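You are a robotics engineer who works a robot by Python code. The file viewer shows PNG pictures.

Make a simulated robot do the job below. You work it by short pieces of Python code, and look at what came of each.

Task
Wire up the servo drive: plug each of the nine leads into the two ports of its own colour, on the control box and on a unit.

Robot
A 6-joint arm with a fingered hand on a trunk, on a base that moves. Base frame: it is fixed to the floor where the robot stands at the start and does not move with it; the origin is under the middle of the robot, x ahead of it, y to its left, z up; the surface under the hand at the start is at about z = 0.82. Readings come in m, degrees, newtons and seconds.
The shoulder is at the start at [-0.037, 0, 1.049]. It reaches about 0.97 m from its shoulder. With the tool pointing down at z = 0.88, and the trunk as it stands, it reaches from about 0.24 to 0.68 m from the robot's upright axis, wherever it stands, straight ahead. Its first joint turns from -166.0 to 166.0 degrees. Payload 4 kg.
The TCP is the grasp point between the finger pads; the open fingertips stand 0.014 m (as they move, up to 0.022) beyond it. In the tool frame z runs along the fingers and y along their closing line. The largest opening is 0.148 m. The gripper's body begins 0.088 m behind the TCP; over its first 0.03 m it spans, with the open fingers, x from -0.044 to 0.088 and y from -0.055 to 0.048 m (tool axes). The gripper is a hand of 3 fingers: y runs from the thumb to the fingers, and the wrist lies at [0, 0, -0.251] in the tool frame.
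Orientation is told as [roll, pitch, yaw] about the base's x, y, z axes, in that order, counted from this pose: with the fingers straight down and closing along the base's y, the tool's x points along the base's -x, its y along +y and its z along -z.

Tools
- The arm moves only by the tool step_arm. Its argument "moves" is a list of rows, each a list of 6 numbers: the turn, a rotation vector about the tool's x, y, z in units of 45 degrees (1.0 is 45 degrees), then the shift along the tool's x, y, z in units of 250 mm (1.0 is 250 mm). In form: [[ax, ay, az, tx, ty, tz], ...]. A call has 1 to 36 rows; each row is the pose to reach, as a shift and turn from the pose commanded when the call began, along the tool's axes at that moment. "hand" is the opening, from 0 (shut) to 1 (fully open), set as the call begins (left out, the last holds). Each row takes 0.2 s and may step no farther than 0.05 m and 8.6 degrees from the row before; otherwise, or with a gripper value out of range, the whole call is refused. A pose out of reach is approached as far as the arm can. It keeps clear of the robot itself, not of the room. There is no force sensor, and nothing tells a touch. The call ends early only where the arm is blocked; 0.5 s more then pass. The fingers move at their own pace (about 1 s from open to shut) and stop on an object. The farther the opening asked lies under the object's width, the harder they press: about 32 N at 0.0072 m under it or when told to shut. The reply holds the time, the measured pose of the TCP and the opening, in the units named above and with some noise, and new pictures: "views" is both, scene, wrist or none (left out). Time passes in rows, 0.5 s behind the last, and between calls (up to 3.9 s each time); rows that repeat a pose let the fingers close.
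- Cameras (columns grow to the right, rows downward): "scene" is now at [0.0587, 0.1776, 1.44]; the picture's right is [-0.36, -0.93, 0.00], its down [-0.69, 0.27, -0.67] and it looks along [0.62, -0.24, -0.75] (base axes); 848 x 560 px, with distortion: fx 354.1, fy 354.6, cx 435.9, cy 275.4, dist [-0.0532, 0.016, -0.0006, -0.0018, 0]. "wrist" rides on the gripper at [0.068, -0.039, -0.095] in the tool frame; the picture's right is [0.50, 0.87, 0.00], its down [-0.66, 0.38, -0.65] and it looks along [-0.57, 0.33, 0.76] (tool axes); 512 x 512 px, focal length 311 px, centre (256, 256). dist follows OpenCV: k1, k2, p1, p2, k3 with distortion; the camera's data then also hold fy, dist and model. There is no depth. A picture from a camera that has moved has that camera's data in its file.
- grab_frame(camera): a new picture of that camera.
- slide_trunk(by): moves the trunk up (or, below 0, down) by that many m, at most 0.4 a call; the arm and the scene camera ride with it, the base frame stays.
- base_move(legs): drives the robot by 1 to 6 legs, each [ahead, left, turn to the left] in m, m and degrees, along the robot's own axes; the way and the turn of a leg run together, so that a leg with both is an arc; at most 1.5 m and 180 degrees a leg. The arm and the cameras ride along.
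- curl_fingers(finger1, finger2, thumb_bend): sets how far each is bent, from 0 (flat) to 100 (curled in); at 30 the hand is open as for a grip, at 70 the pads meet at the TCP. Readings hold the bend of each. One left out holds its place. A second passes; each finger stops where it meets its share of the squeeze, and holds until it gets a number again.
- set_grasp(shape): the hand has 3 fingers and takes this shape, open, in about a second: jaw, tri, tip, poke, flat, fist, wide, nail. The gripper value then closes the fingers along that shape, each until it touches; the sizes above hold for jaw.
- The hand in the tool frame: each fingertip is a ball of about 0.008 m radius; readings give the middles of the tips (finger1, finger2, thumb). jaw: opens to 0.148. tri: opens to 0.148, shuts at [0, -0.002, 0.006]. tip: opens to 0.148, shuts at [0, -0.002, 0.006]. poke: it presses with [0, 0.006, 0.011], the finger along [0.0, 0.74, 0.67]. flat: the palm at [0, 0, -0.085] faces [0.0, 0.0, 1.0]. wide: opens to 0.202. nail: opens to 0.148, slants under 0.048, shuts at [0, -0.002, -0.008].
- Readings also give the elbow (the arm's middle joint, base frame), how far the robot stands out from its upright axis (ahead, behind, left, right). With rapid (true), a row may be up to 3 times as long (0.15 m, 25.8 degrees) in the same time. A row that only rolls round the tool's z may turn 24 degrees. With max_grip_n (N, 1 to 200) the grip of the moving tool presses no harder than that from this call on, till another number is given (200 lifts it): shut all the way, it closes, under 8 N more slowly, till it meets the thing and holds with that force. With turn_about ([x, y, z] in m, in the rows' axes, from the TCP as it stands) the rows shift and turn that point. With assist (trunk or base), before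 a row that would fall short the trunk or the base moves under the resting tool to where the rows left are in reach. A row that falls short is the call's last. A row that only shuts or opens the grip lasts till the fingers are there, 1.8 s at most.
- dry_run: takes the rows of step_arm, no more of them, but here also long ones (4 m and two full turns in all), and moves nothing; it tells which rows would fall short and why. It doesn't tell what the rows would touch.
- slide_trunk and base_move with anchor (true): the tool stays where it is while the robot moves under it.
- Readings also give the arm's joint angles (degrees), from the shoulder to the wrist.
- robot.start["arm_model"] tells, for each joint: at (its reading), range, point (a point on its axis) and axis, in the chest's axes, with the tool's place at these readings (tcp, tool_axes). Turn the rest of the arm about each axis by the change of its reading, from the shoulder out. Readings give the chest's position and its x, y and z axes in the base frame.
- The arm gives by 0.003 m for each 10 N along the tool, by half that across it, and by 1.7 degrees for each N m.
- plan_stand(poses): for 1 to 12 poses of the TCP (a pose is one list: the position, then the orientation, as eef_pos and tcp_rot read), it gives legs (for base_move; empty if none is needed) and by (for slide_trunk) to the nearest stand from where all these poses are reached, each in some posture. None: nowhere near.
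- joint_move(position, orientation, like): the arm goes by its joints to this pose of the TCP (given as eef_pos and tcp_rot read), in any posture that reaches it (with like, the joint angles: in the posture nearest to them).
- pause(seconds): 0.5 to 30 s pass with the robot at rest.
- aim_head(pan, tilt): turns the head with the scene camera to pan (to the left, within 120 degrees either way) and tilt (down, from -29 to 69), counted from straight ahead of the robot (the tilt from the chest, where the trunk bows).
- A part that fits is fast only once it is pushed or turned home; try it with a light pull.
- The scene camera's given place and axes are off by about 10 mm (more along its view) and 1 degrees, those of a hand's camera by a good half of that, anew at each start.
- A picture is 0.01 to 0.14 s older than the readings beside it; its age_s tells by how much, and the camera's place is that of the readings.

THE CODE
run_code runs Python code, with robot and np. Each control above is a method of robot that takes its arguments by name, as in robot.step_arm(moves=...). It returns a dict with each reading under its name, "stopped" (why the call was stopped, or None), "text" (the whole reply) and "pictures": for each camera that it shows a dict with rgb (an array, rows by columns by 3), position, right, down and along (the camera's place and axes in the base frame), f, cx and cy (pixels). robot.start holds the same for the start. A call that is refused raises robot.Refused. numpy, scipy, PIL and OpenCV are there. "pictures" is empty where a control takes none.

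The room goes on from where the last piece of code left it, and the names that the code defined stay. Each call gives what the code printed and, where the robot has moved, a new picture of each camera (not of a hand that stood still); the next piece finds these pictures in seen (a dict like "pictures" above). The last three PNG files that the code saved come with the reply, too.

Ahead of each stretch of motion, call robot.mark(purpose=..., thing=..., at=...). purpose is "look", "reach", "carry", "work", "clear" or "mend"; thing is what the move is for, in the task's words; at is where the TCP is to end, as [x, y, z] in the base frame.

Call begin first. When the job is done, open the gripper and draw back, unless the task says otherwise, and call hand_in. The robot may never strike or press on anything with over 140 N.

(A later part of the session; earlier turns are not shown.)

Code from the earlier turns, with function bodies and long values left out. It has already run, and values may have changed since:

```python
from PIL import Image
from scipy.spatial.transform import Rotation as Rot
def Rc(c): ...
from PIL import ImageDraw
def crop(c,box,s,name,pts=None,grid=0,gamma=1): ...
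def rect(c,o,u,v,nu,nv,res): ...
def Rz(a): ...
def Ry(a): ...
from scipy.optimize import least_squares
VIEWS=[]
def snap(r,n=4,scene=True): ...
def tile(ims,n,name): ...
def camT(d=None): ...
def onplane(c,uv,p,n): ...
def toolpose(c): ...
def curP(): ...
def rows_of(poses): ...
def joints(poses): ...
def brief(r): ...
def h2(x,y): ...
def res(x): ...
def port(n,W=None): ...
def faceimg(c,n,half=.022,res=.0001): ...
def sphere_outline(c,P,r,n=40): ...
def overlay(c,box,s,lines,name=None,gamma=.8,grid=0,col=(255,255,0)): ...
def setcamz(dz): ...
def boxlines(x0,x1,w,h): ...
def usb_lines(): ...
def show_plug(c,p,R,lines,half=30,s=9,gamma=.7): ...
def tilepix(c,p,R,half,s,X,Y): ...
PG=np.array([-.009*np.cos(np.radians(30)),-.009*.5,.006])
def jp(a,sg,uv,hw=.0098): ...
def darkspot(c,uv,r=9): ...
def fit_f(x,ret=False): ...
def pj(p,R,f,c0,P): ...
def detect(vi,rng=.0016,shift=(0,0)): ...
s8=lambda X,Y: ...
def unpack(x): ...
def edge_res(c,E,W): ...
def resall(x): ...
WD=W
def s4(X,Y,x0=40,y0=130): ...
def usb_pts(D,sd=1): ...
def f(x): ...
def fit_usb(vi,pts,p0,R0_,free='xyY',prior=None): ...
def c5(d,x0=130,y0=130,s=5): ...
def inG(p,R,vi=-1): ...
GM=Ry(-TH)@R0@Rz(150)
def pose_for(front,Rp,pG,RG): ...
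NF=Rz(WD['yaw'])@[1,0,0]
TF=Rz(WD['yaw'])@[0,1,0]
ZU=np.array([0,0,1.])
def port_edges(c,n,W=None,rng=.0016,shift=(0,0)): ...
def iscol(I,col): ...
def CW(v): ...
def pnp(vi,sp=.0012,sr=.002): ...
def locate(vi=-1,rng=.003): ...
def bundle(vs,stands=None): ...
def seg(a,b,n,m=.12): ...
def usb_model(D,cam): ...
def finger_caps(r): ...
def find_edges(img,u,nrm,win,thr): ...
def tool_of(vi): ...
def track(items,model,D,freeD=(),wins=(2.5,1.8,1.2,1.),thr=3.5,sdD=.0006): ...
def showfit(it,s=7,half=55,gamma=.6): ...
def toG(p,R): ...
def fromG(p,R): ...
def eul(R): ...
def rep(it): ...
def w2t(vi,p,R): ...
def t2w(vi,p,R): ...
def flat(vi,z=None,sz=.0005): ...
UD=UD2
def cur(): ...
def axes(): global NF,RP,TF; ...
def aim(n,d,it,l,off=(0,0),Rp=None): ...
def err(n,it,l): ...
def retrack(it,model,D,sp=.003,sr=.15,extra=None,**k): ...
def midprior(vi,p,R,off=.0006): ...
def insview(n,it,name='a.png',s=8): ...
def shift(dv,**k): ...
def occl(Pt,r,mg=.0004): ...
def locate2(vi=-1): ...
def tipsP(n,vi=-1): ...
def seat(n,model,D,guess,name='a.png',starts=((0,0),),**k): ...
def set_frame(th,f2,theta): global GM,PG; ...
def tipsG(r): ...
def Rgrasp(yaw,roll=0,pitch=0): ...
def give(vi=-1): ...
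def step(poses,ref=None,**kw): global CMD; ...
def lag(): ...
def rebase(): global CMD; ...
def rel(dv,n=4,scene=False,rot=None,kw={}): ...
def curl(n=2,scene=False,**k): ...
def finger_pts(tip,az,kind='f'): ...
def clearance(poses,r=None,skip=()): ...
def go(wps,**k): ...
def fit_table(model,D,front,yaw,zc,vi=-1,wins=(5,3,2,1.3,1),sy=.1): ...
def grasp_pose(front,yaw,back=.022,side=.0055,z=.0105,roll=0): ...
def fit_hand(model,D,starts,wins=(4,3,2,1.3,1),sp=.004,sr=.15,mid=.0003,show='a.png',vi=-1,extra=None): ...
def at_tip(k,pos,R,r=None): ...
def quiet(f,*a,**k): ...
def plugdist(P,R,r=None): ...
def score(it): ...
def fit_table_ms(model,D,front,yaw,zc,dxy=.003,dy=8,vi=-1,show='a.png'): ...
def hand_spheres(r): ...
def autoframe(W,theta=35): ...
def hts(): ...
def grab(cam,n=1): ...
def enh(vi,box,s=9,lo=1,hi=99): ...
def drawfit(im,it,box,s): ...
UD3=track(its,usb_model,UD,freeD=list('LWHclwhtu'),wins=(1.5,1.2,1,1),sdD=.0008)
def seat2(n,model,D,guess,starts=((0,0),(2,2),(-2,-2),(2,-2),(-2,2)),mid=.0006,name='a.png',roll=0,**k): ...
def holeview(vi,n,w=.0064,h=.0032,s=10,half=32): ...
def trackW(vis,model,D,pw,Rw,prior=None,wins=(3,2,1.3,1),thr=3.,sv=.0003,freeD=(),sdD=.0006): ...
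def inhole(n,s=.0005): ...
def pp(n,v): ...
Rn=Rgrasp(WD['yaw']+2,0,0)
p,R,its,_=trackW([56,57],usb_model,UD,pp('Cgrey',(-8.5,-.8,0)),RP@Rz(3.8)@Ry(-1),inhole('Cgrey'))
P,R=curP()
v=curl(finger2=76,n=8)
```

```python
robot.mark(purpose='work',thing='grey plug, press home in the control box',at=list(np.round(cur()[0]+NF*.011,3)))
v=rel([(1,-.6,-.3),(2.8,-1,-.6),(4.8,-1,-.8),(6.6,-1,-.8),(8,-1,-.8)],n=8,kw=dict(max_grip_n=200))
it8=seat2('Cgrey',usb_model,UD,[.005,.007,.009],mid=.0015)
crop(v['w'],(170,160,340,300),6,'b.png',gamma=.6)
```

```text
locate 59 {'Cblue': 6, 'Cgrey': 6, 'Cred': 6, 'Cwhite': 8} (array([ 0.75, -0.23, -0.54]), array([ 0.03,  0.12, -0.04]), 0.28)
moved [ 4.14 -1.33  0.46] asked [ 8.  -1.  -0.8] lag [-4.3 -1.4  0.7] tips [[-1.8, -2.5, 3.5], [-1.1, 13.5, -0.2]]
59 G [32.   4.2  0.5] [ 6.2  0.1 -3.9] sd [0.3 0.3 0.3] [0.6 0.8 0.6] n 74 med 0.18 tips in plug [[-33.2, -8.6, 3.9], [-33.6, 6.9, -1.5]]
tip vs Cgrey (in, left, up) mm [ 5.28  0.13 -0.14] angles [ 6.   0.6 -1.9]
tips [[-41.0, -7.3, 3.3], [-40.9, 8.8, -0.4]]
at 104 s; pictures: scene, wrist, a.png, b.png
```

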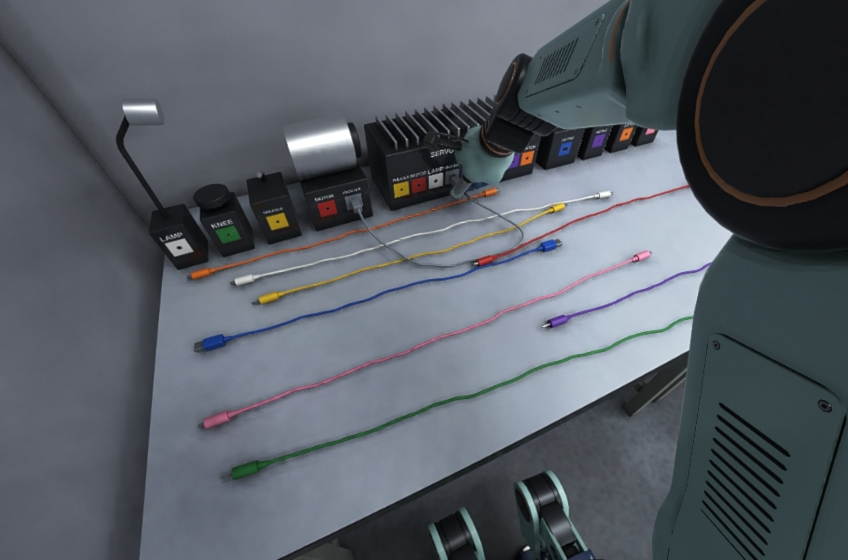

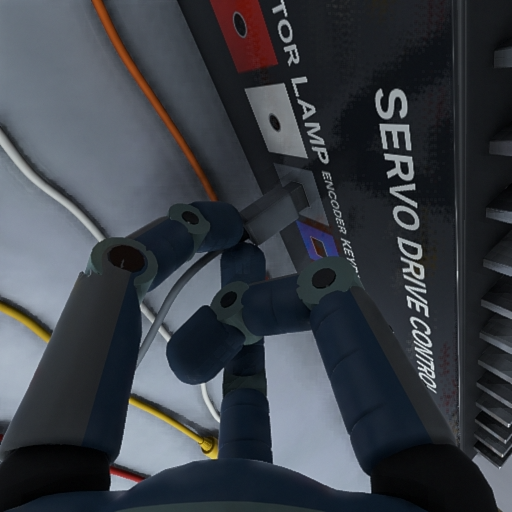

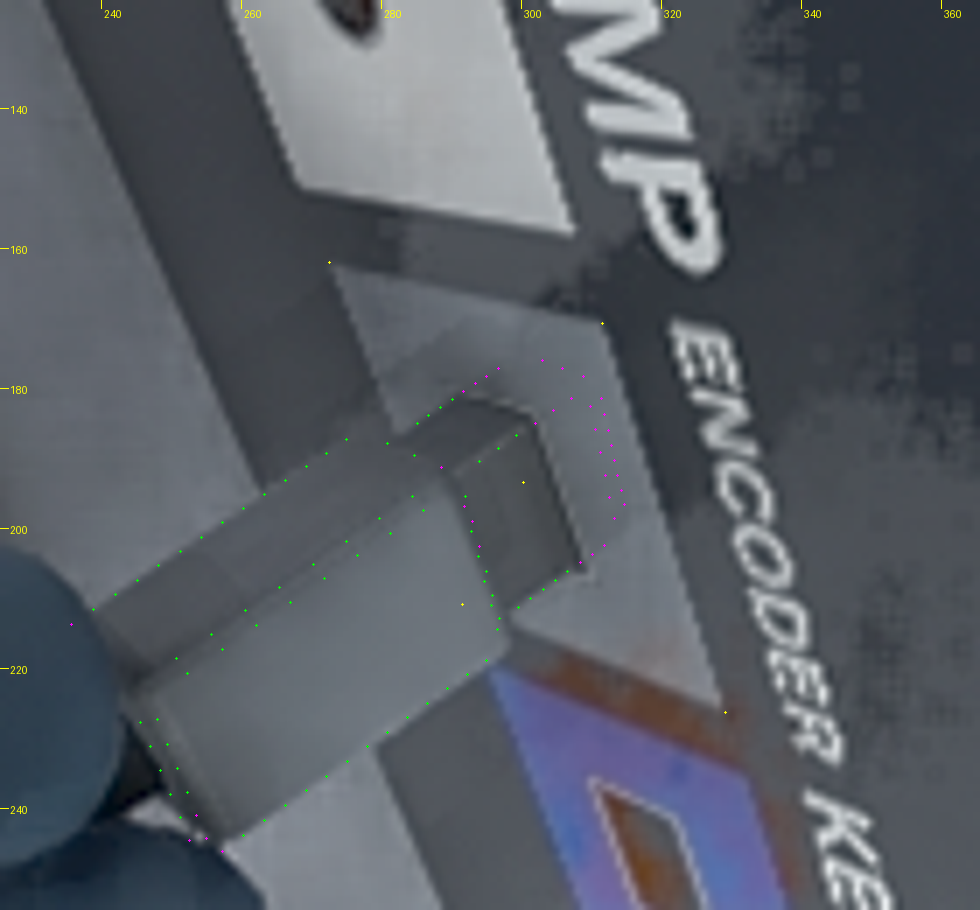

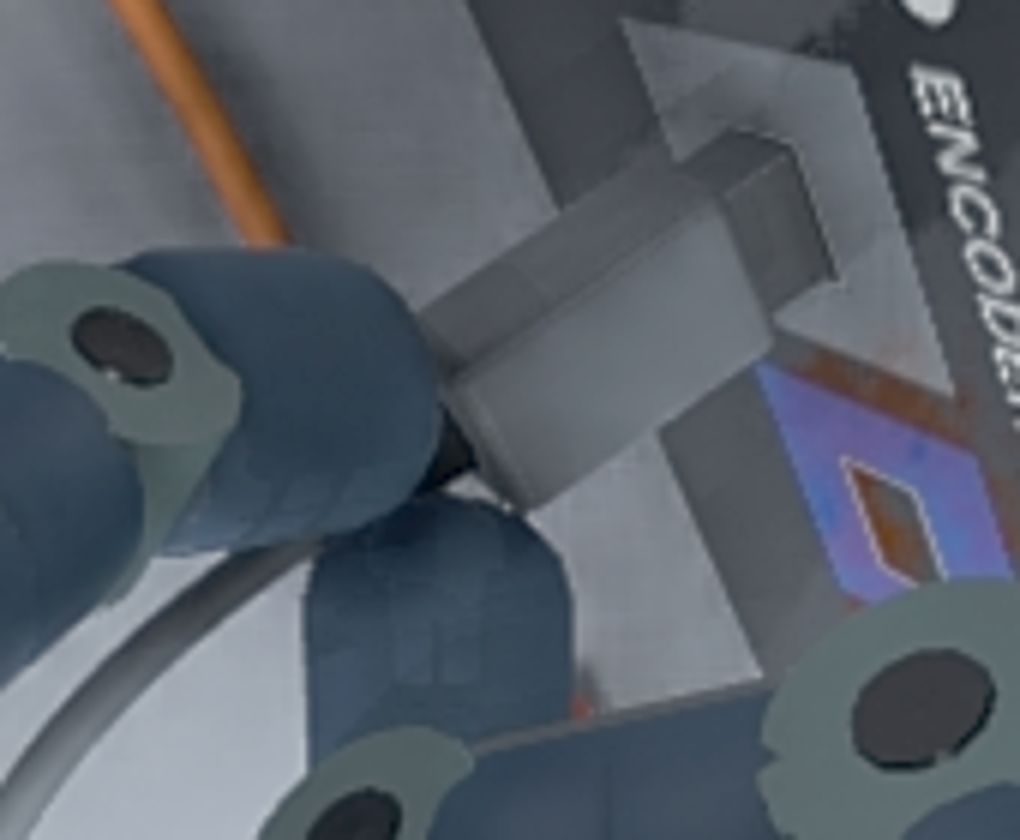

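```python
v=rel([(.8,-.7,-.2),(2.2,-1.1,-.4),(3.8,-1.1,-.5),(5.3,-1.1,-.5),(6.5,-1.1,-.5)],n=8)
it8=seat2('Cgrey',usb_model,UD,[.006,.008,.010,.012],mid=.0015)
```

```text
locate 60 {'Cblue': 6, 'Cgrey': 6, 'Cred': 6, 'Cwhite': 8} (array([0.71, 0.74, 0.  ]), array([ 0.  ,  0.03, -0.02]), 0.3)
moved [ 3.51 -1.73  0.31] asked [ 6.5 -1.1 -0.5] lag [-7.3 -2.   1.4] tips [[-5.1, -2.2, 1.0], [-1.0, 14.4, -1.3]]
60 G [28.8  5.7 -0.3] [ 5.8 -4.1 -2.2] sd [0.2 0.2 0.3] [0.6 1.3 0.9] n 68 med 0.21 tips in plug [[-33.3, -8.8, 4.6], [-30.1, 7.6, 0.4]]
tip vs Cgrey (in, left, up) mm [5.47 0.35 0.39] angles [ 5.8 -3.7 -0. ]
tips [[-40.8, -8.8, 1.1], [-37.4, 7.9, -1.2]]
at 105 s; pictures: scene, wrist, a.png
```

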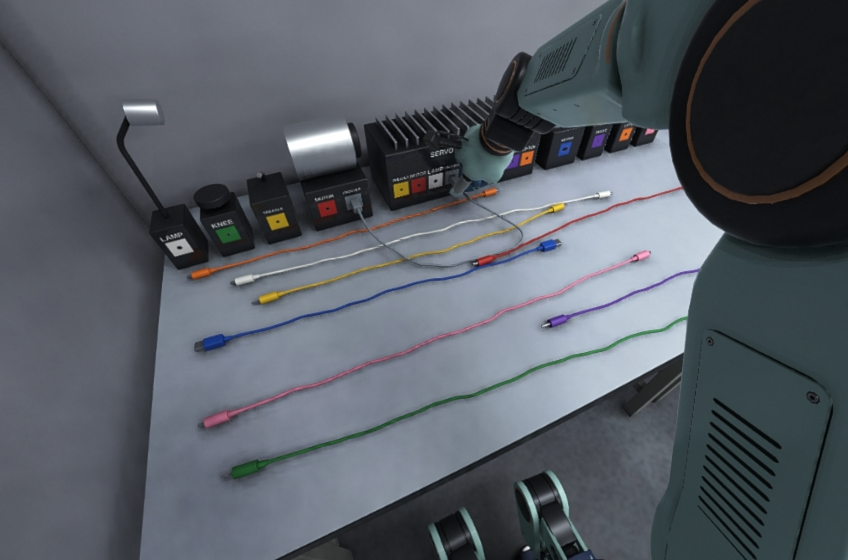

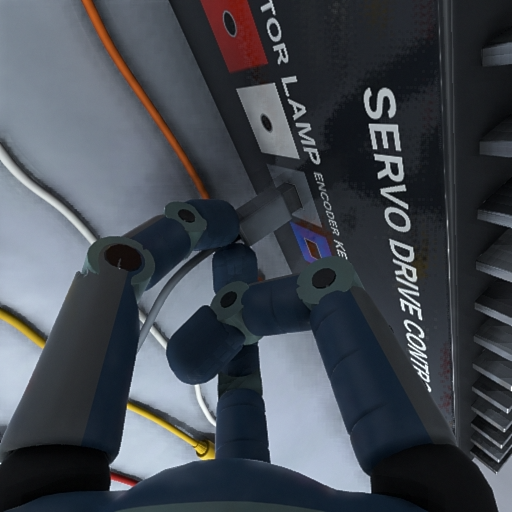

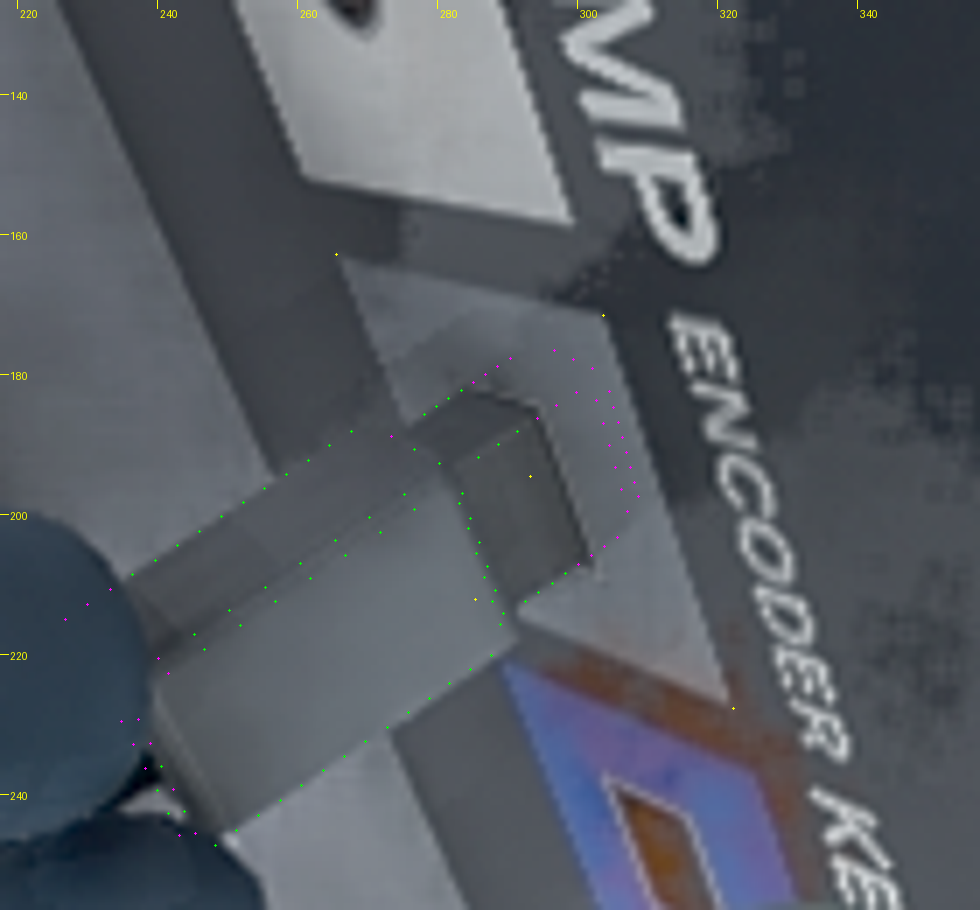

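```python
v=rel([(0,-.5,.7),(0,-1,1.4),(0,-1.2,2.0)],n=8)
it8=seat2('Cgrey',usb_model,UD,[.006,.008,.010,.012],mid=.0015)
```

```text
locate 61 {'Cblue': 2, 'Cgrey': 4, 'Cred': 6, 'Cwhite': 8} (array([ 0.51,  0.22, -0.4 ]), array([ 0.01,  0.04, -0.01]), 0.34)
moved [ 0.69 -0.31  1.2 ] asked [ 0.  -1.2  2. ] lag [-6.6 -1.2  0.6] tips [[-5.1, -2.2, 1.0], [-1.0, 14.4, -1.3]]
61 G [28.6  5.9 -1.2] [ 5.7 -2.5 -2.1] sd [0.2 0.2 0.3] [0.6 1.2 0.9] n 66 med 0.19 tips in plug [[-33.3, -8.9, 4.5], [-29.9, 7.5, 0.4]]
tip vs Cgrey (in, left, up) mm [6.02 0.29 0.29] angles [ 5.8 -1.9  0.1]
tips [[-40.1, -9.1, 2.3], [-36.7, 7.6, 0.0]]
at 106 s; pictures: scene, wrist, a.png
```

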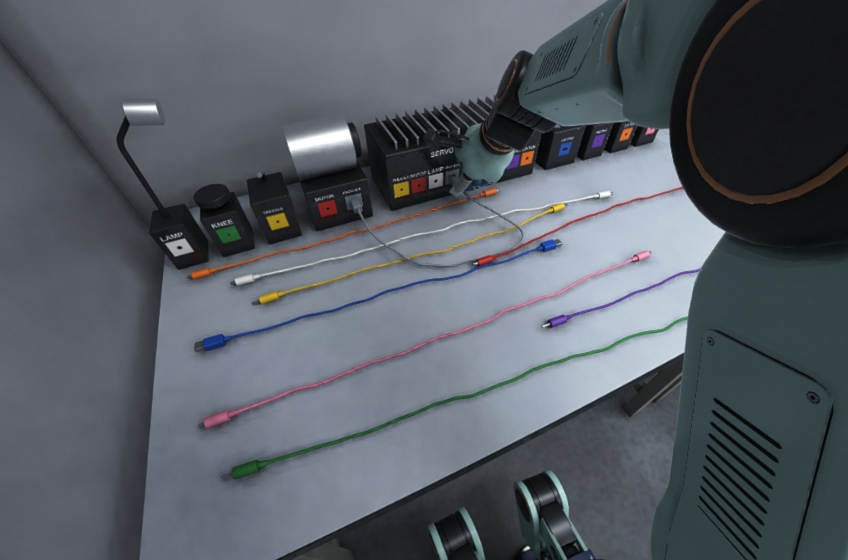

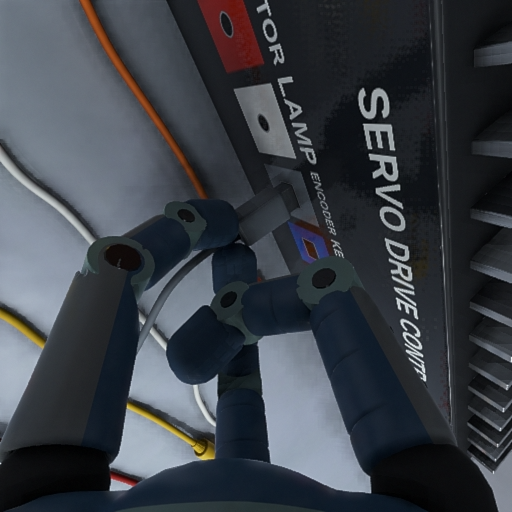

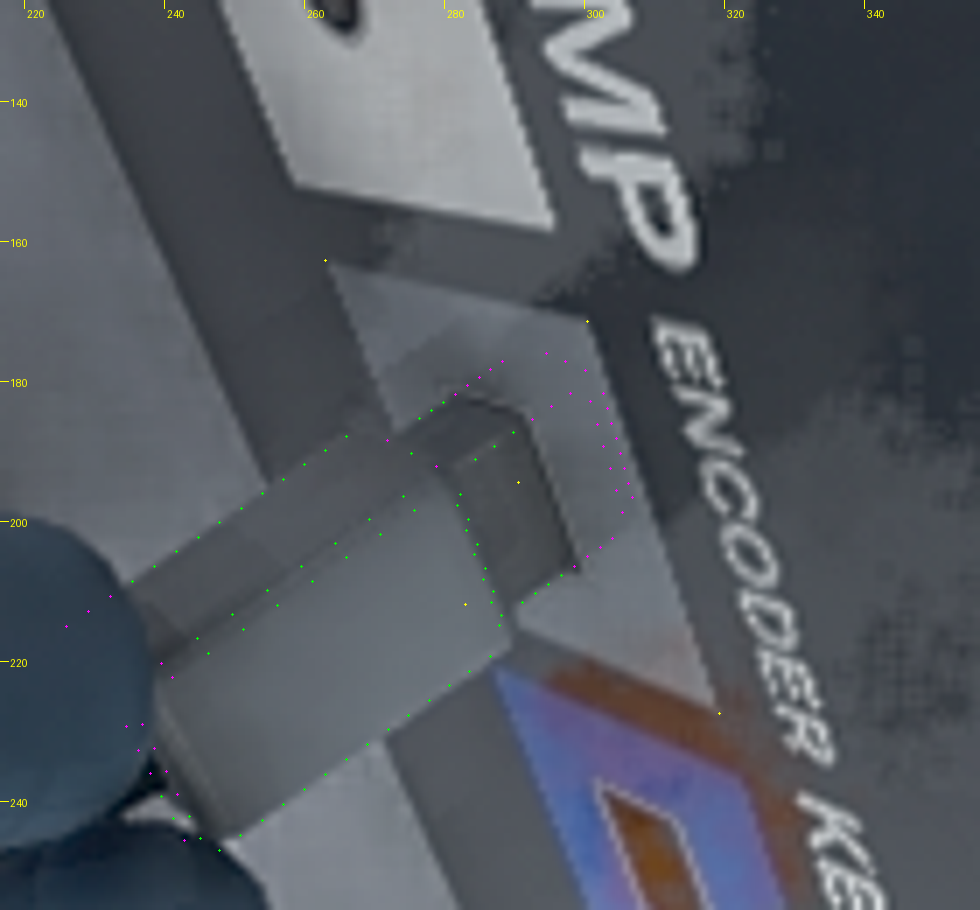

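```python
v=rel([(0,-.6,-.7),(0,-1.2,-1.1),(0,-1.8,-1.2),(0,-2.3,-1.2)],n=8)
it8=seat2('Cgrey',usb_model,UD,[.006,.008,.010,.012],mid=.0015)
```

```text
locate 62 {'Cblue': 2, 'Cgrey': 4, 'Cred': 6, 'Cwhite': 8} (array([ 0.49,  1.22, -0.8 ]), array([ 0.02,  0.02, -0.01]), 0.33)
moved [ 0.14 -0.76 -0.4 ] asked [ 0.  -2.3 -1.2] lag [-6.5  0.4  1.4] tips [[-5.1, -2.2, 1.0], [-1.0, 14.4, -1.3]]
62 G [28.5  6.4 -0.7] [ 5.9 -2.2 -1.9] sd [0.2 0.2 0.3] [0.6 1.2 0.9] n 67 med 0.21 tips in plug [[-33.3, -9.3, 4.0], [-29.8, 7.1, -0.2]]
tip vs Cgrey (in, left, up) mm [6.05 0.25 0.24] angles [ 5.9 -1.6  0.6]
tips [[-39.9, -9.9, 1.9], [-36.6, 6.8, -0.4]]
at 107 s; pictures: scene, wrist, a.png
```

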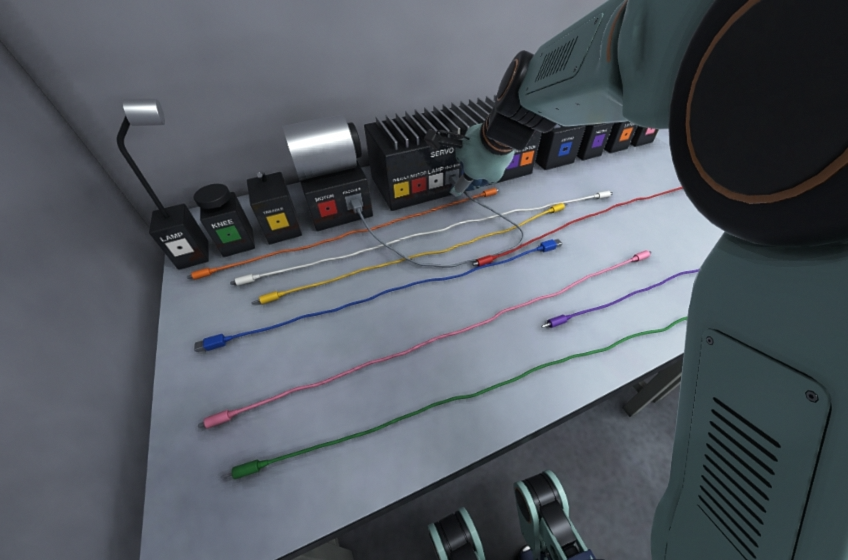

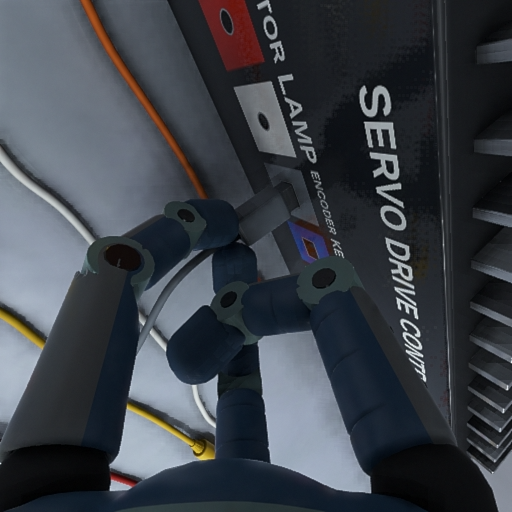

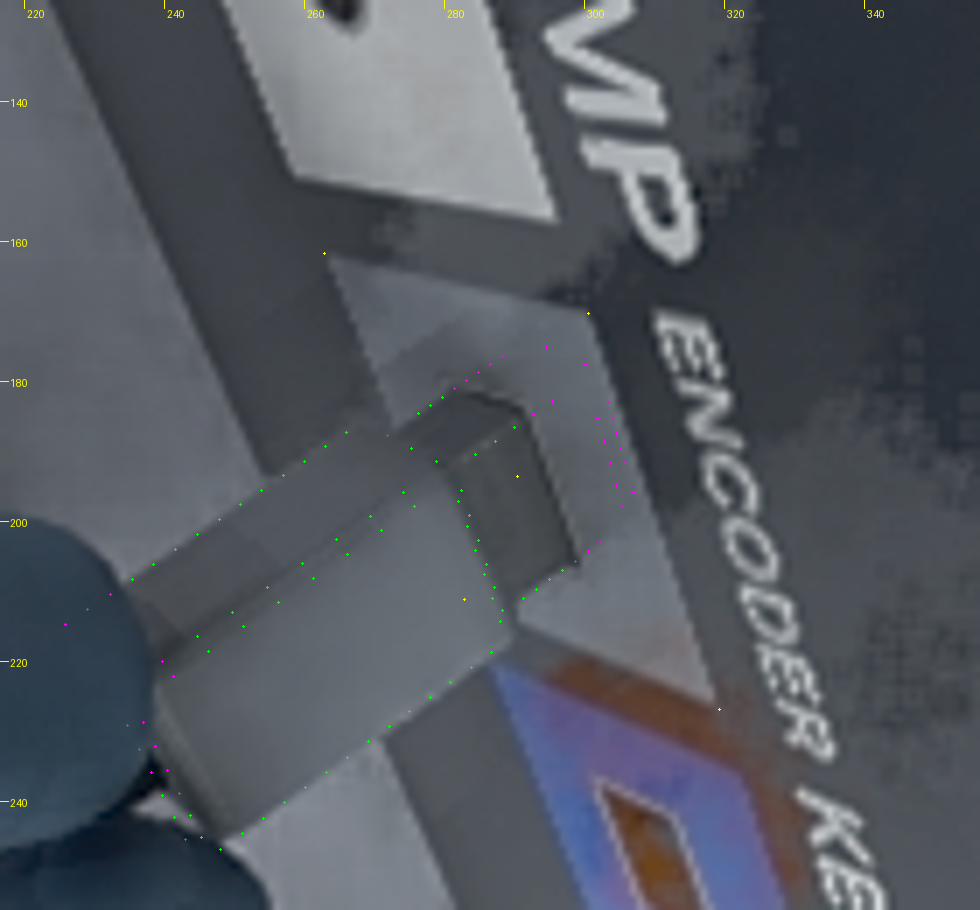

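```python
import matplotlib; matplotlib.use('Agg')
```

```text
Traceback (most recent call last):
  File "code111", line 2, in <module>
    import matplotlib; matplotlib.use('Agg')
    ^^^^^^^^^^^^^^^^^
ModuleNotFoundError: No module named 'matplotlib'
at 107 s; pictures: none, as the robot has not moved
```

```python
def plugtop(vi,n,z=.0055,res=.00007):
    c=CW(VIEWS[vi]);a=rect(c,port(n)+NF*.004+TF*.018+ZU*z,-TF,-NF,int(.03/res),int(.046/res),res).astype(float);l,h=np.percentile(a,[3,95])
    im=Image.fromarray(np.clip((a-l)/(h-l)*255,0,255).astype('u1'));d=ImageDraw.Draw(im)
    for y in(-.0073,0,.0073):
        for x in np.arange(0,.042,.005):
            X,Y=(.018-y)/res,(.004+x)/res;d.ellipse([X-1.5,Y-1.5,X+1.5,Y+1.5],fill=(255,0,0))
    d.text((4,4),str(vi),fill=(255,255,0));return im
tile([plugtop(i,'Cgrey') for i in(57,58,59,62)]+[plugtop(i,'Ugrey') for i in(23,24,25,26)],4,'a.png')
```

```text
at 107 s; pictures: a.png
```

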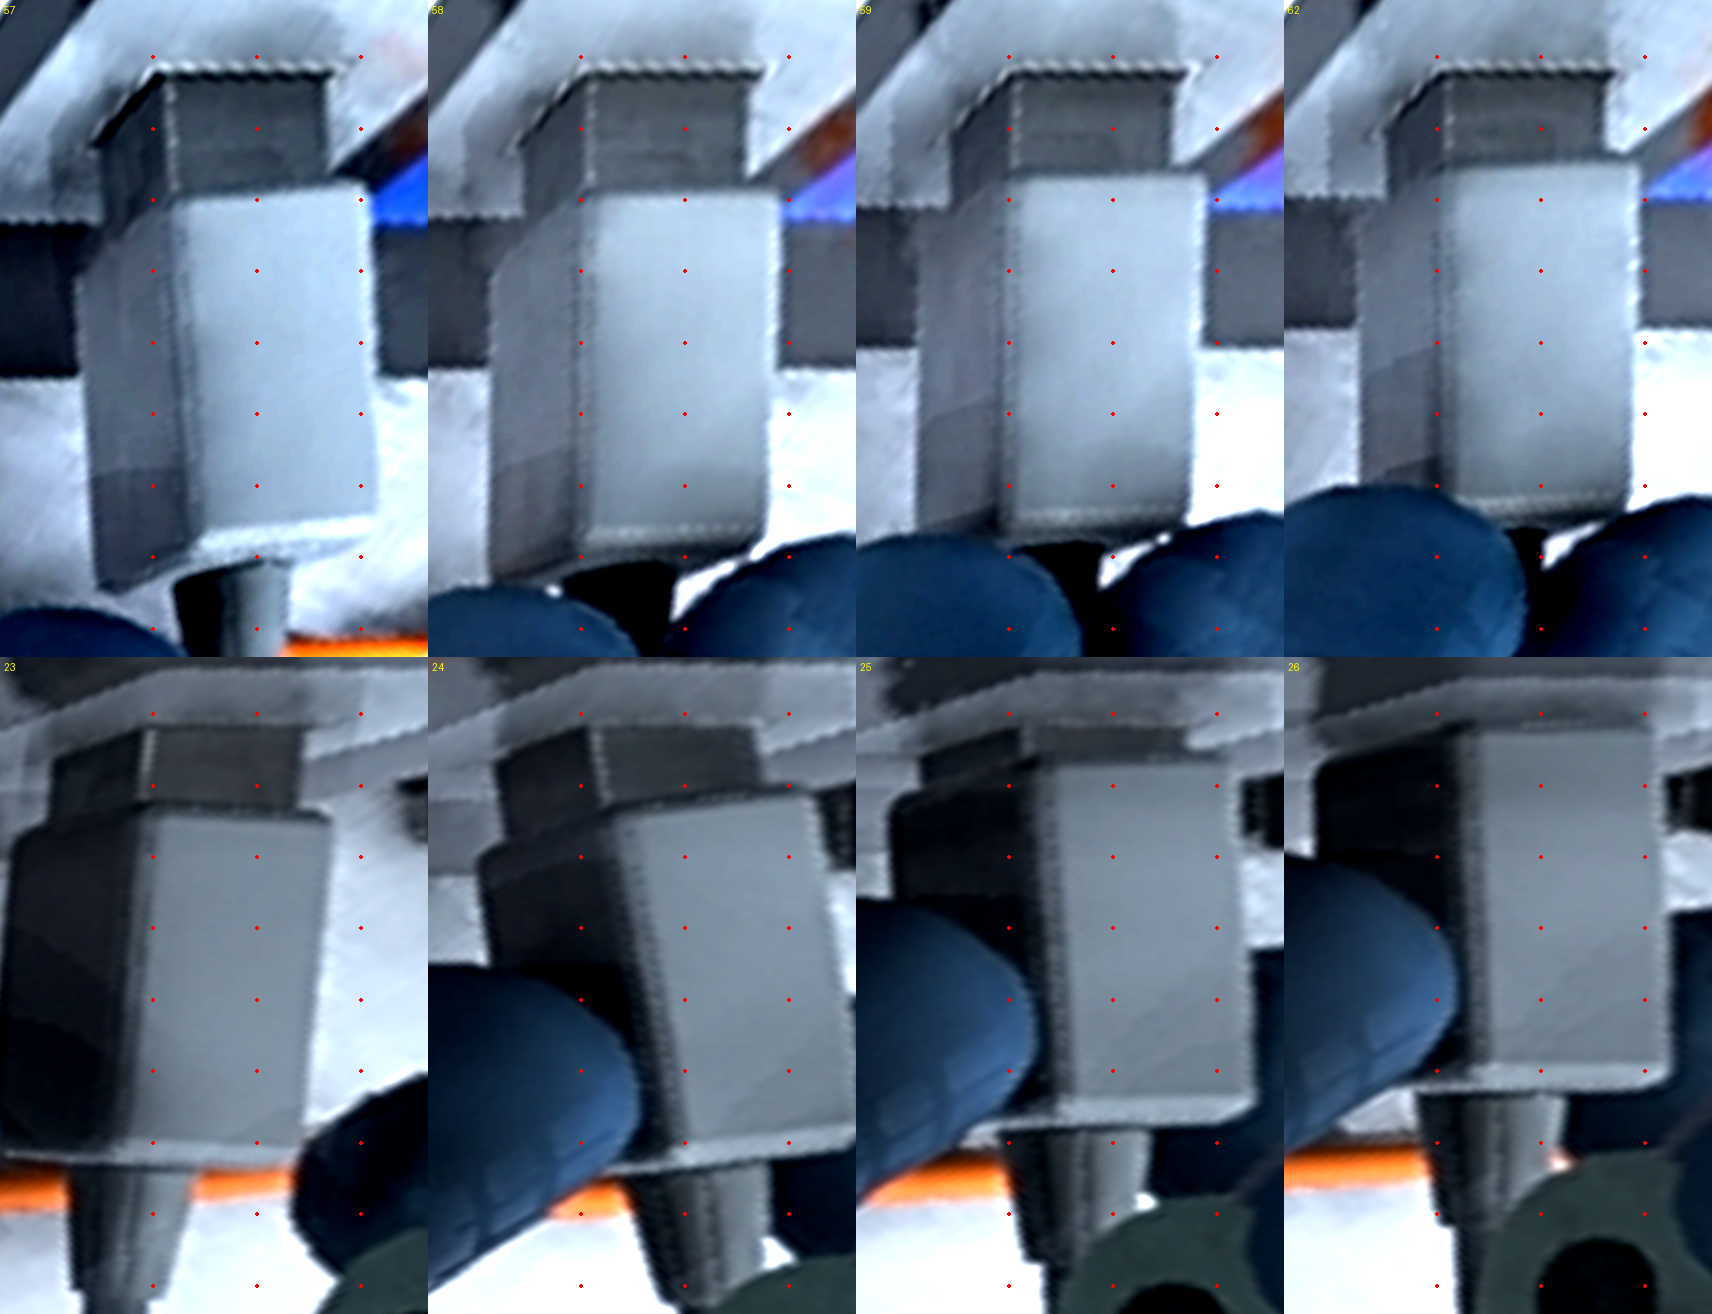

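```python
import linecache
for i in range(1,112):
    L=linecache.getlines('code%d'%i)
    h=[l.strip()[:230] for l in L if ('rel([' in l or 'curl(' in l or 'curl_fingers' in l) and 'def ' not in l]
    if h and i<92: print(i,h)
for i in range(13,30): print(i,((tool_of(i)[0]-port('Ugrey'))@RP*1000).round(1),((np.array(VIEWS[i]['r']['eef_pos'])-port('Ugrey'))@RP*1000).round(1))
for i in range(57,63): print(i,((tool_of(i)[0]-port('Cgrey'))@RP*1000).round(1),((np.array(VIEWS[i]['r']['eef_pos'])-port('Cgrey'))@RP*1000).round(1),VIEWS[i]['r']['tcp_rot'],VIEWS[i]['r']['joint angles'],VIEWS[i]['r']['chest position'])
```

```text
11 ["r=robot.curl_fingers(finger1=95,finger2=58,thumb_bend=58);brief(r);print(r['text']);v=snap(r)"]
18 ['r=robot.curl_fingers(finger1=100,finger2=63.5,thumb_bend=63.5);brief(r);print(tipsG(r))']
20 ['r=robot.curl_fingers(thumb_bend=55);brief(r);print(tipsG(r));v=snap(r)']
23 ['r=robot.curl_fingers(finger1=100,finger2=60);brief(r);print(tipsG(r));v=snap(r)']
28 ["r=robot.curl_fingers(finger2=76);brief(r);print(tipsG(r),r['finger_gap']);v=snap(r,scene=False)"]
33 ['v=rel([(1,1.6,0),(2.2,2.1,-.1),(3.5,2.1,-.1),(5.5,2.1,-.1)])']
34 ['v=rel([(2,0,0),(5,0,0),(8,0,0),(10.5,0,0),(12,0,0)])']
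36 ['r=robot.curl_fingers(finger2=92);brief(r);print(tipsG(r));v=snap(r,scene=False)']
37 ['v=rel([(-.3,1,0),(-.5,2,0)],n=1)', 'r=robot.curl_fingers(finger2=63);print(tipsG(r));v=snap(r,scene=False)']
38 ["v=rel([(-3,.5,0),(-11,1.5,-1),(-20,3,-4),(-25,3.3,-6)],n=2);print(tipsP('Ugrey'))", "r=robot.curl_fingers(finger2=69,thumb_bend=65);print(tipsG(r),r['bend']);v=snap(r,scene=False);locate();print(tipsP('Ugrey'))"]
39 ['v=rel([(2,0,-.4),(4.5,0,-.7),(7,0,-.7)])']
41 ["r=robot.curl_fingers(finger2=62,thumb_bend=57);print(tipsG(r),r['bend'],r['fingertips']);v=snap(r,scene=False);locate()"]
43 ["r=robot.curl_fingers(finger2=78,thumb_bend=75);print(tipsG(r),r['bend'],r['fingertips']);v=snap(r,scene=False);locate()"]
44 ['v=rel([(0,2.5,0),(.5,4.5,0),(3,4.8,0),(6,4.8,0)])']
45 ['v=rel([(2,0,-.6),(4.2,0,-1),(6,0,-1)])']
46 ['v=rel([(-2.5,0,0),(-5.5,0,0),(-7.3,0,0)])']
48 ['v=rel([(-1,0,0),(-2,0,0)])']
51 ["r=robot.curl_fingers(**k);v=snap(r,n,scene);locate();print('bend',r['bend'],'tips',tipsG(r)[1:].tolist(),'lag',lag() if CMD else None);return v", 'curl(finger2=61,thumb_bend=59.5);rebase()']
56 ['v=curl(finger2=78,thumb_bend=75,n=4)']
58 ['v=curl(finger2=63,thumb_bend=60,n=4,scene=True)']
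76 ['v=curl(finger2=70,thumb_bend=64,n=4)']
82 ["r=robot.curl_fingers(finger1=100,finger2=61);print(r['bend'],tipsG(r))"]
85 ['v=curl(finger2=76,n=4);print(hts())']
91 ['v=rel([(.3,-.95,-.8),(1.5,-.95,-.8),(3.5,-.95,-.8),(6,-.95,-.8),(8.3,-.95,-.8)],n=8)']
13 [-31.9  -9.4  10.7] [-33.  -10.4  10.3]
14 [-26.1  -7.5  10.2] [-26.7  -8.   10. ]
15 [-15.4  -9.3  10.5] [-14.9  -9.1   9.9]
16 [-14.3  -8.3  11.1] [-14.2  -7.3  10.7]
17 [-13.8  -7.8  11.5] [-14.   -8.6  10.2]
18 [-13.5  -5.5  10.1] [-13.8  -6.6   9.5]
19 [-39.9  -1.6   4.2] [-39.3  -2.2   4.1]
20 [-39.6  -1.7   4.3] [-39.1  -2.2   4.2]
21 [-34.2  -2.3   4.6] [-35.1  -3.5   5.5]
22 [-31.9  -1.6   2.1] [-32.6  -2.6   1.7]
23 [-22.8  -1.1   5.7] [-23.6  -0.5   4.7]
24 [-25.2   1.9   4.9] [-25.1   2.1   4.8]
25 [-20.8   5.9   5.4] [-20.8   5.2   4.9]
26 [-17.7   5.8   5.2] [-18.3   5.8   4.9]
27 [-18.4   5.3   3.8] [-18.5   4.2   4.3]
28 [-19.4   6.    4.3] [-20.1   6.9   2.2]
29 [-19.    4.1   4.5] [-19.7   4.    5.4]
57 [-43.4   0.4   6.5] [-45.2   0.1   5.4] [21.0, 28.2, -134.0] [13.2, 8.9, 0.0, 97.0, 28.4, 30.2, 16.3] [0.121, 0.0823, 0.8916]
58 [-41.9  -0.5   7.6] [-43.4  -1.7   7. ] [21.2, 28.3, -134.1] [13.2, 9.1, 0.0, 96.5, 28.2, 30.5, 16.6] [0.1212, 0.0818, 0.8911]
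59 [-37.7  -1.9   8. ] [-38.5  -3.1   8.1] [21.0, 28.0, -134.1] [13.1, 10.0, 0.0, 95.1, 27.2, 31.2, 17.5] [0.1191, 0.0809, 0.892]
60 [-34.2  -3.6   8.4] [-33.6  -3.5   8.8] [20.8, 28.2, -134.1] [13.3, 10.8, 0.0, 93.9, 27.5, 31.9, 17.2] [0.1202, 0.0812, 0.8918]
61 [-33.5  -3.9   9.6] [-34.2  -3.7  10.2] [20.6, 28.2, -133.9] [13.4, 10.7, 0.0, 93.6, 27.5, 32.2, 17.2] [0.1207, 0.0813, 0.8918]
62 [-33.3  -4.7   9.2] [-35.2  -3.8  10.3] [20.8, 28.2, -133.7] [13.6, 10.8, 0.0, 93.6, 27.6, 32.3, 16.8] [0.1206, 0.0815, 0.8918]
at 107 s; pictures: none, as the robot has not moved
```

```python
P,R=curP();c0=P+R@GM.T@np.array([-.003,.006,0])
poses=[]
for d,y,z,a in[(.5,.4,.2,3),(1.5,.8,.4,6),(2.8,.9,.5,7),(4,.9,.5,7)]:
    Q=Rz(a);poses.append((c0+Q@(P-c0)+RP@np.array([d,y,z])/1000,Q@R))
r=step(poses);v=snap(r,8,False);locate();print(lag(),tipsG(r)[1:].tolist())
it8=seat2('Cgrey',usb_model,UD,[.006,.008,.010,.012],mid=.0015);plugtop(-1,'Cgrey').save('b.png')
```

```text
locate 63 {'Cblue': 4, 'Cgrey': 6, 'Cred': 6, 'Cwhite': 8} (array([0.74, 0.58, 0.57]), array([ 0.01,  0.07, -0.04]), 0.3)
[-8.6 -2.4  1.2] [[-6.1, -0.3, 0.1], [-1.4, 15.0, -2.7]]
63 G [27.6  4.4 -1.1] [ 5.2 -3.3 -6.4] sd [0.3 0.2 0.3] [0.7 1.2 0.8] n 64 med 0.23 tips in plug [[-32.8, -8.1, 3.8], [-30.0, 7.3, -0.6]]
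tip vs Cgrey (in, left, up) mm [6.8  0.44 0.48] angles [ 5.3 -2.7  3. ]
tips [[-38.4, -10.3, 1.4], [-36.2, 5.6, -1.4]]
at 108 s; pictures: scene, wrist, a.png, b.png
```

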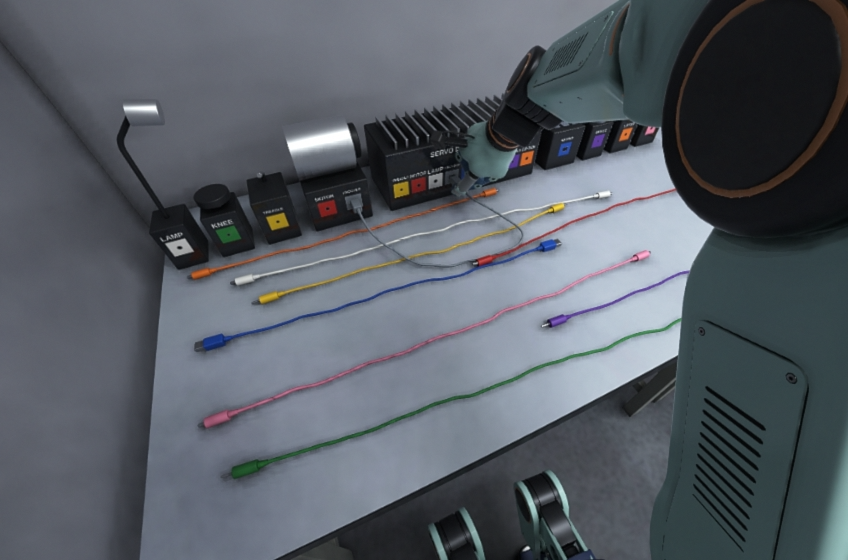

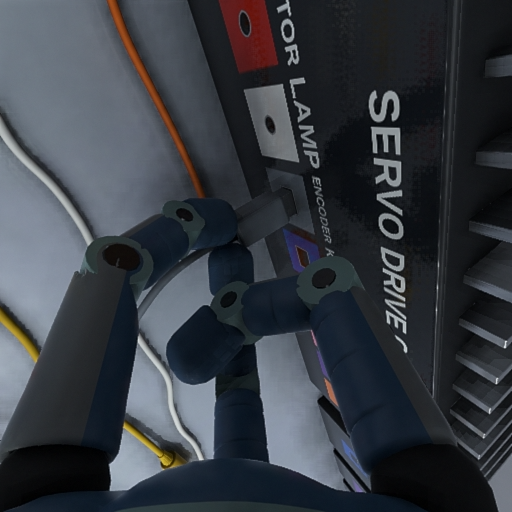

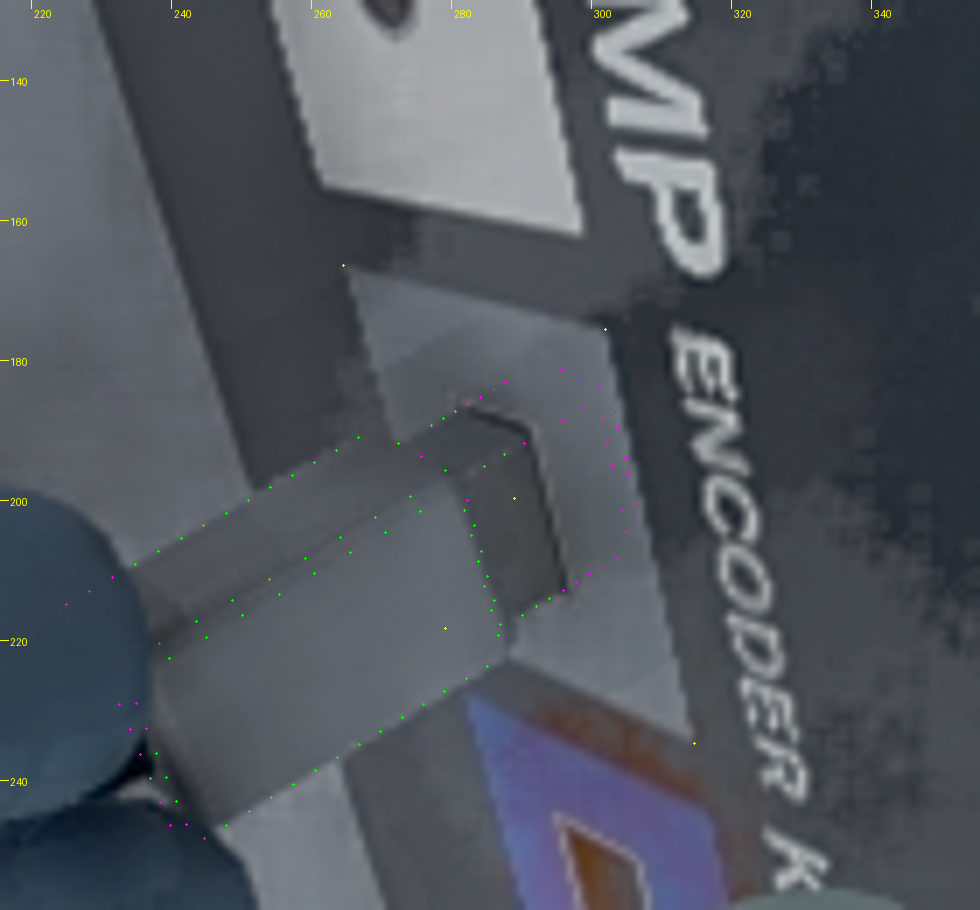

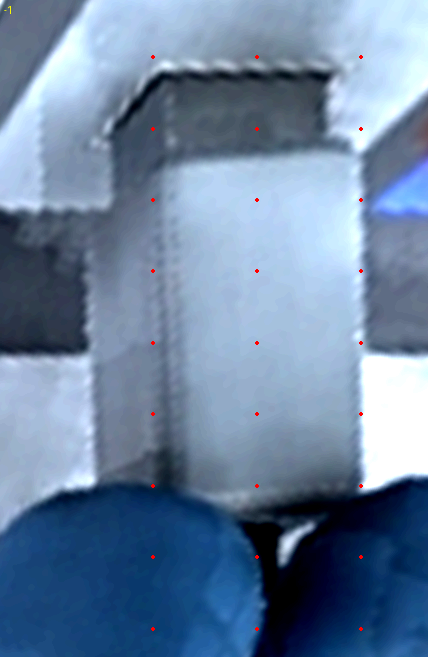

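```python
v=rel([(-2,.3,0),(-5.5,.8,0),(-8.5,1.2,.3),(-10,1.4,.5)],n=8)
it8=seat2('Cgrey',usb_model,UD,[.004,.006,.008],mid=.003);tile([plugtop(i,'Cgrey') for i in(58,62,63,64)],4,'b.png')
```

```text
locate 64 {'Cblue': 4, 'Cgrey': 6, 'Cred': 6, 'Cwhite': 8} (array([ 0.48,  0.07, -0.76]), array([0.  , 0.03, 0.05]), 0.28)
moved [-4.07  2.16 -0.61] asked [-10.    1.4   0.5] lag [-2.7 -1.7  0.2] tips [[-2.3, -1.6, 1.8], [-0.3, 12.4, 0.1]]
64 G [30.5  2.1 -0. ] [-1.2  2.7 -8.8] sd [0.3 0.2 0.4] [0.8 0.9 0.5] n 67 med 0.26 tips in plug [[-31.9, -8.7, 0.2], [-31.9, 5.5, -1.2]]
tip vs Cgrey (in, left, up) mm [ 6.02  0.14 -0.19] angles [-1.2  2.9  0.4]
tips [[-38.5, -8.8, 2.4], [-38.8, 5.4, 0.7]]
at 110 s; pictures: scene, wrist, a.png, b.png
```

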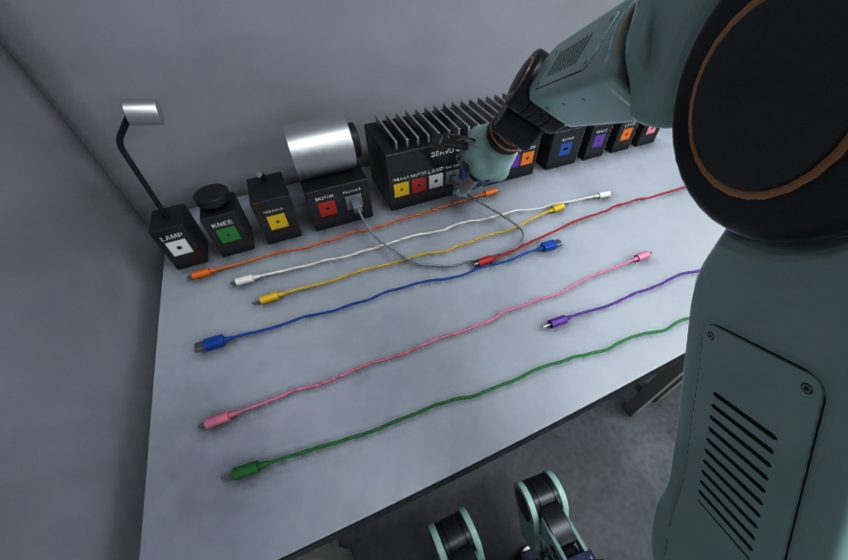

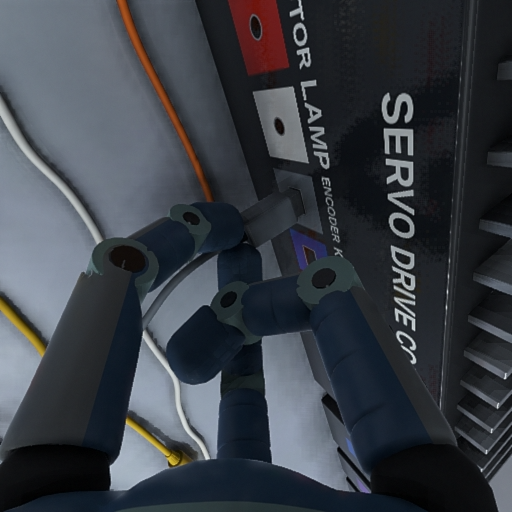

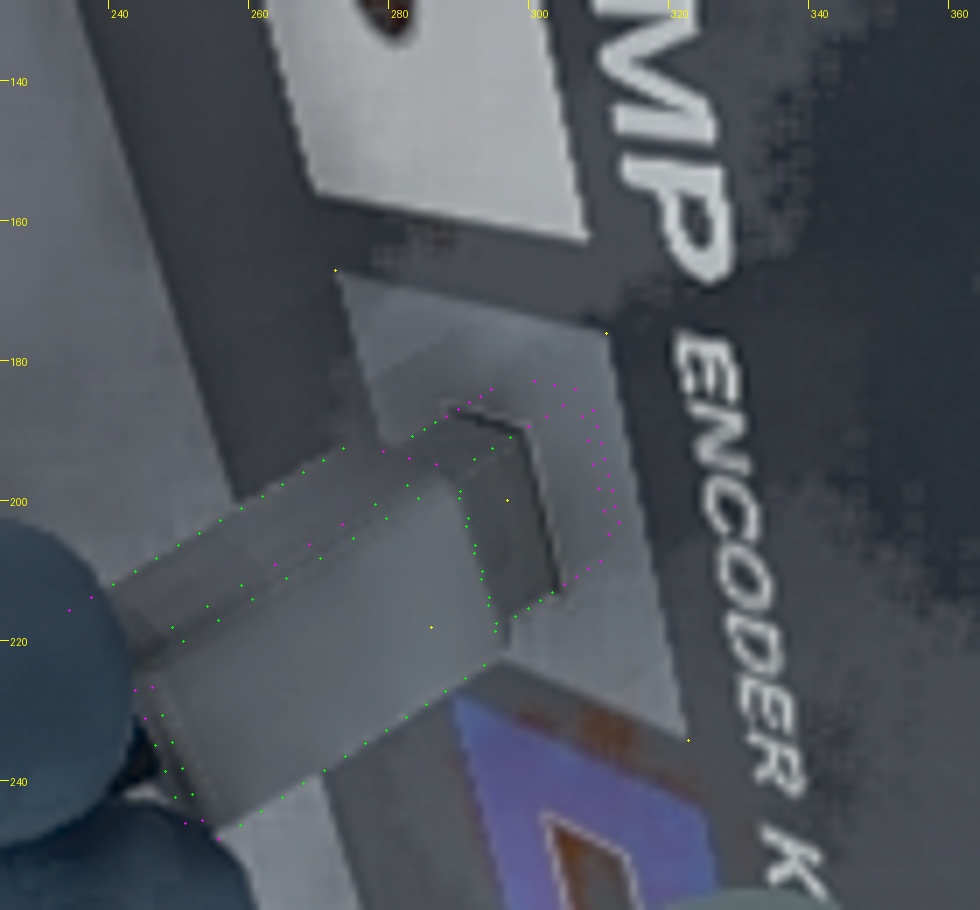

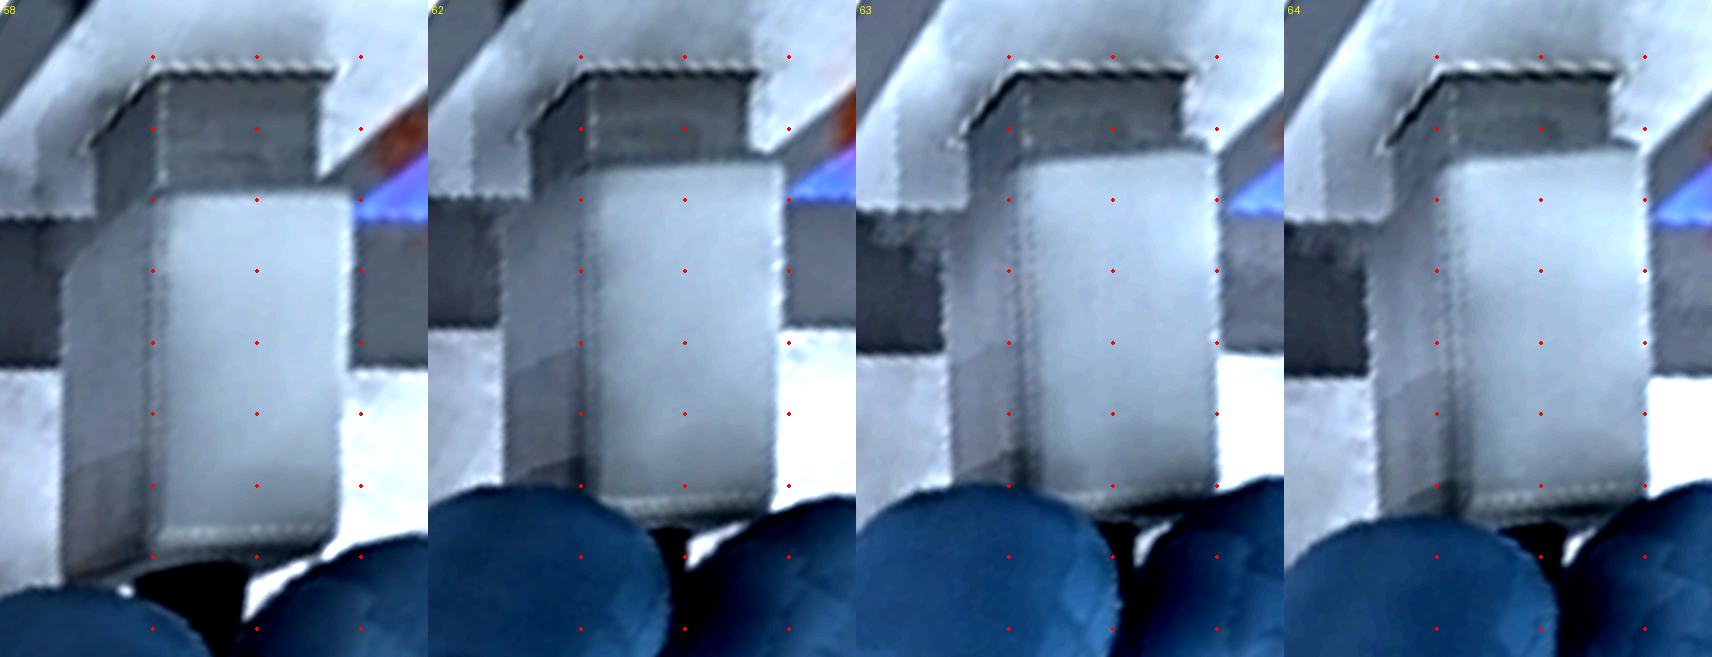

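```python
v=rel([(1.5,.2,-.7),(3,.4,-1.4),(4.5,.5,-2.1),(5.2,.5,-2.8),(5.8,.5,-3.5),(6.3,.5,-4.2)],n=8)
it8=seat2('Cgrey',usb_model,UD,[.006,.008,.010,.012],mid=.003);tile([plugtop(i,'Cgrey') for i in(63,64,65)],4,'b.png')
```

```text
locate 65 {'Cblue': 4, 'Cgrey': 6, 'Cred': 6, 'Cwhite': 8} (array([ 0.86, -0.71, -0.03]), array([-0.01,  0.08, -0.04]), 0.28)
moved [ 2.47 -0.66 -0.54] asked [ 6.3  0.5 -4.2] lag [-6.5 -2.9  3.8] tips [[-4.3, -2.0, 0.9], [-1.0, 14.7, -1.5]]
65 G [28.9  2.9  0.1] [ 5.7 -0.8 -8.5] sd [0.3 0.3 0.4] [0.6 0.8 0.6] n 65 med 0.22 tips in plug [[-32.1, -9.6, 2.2], [-31.3, 7.1, -1.9]]
tip vs Cgrey (in, left, up) mm [6.79 0.15 0.13] angles [ 5.5 -0.5  0.7]
tips [[-38.0, -10.1, 1.0], [-37.4, 6.8, -1.4]]
at 111 s; pictures: scene, wrist, a.png, b.png
```

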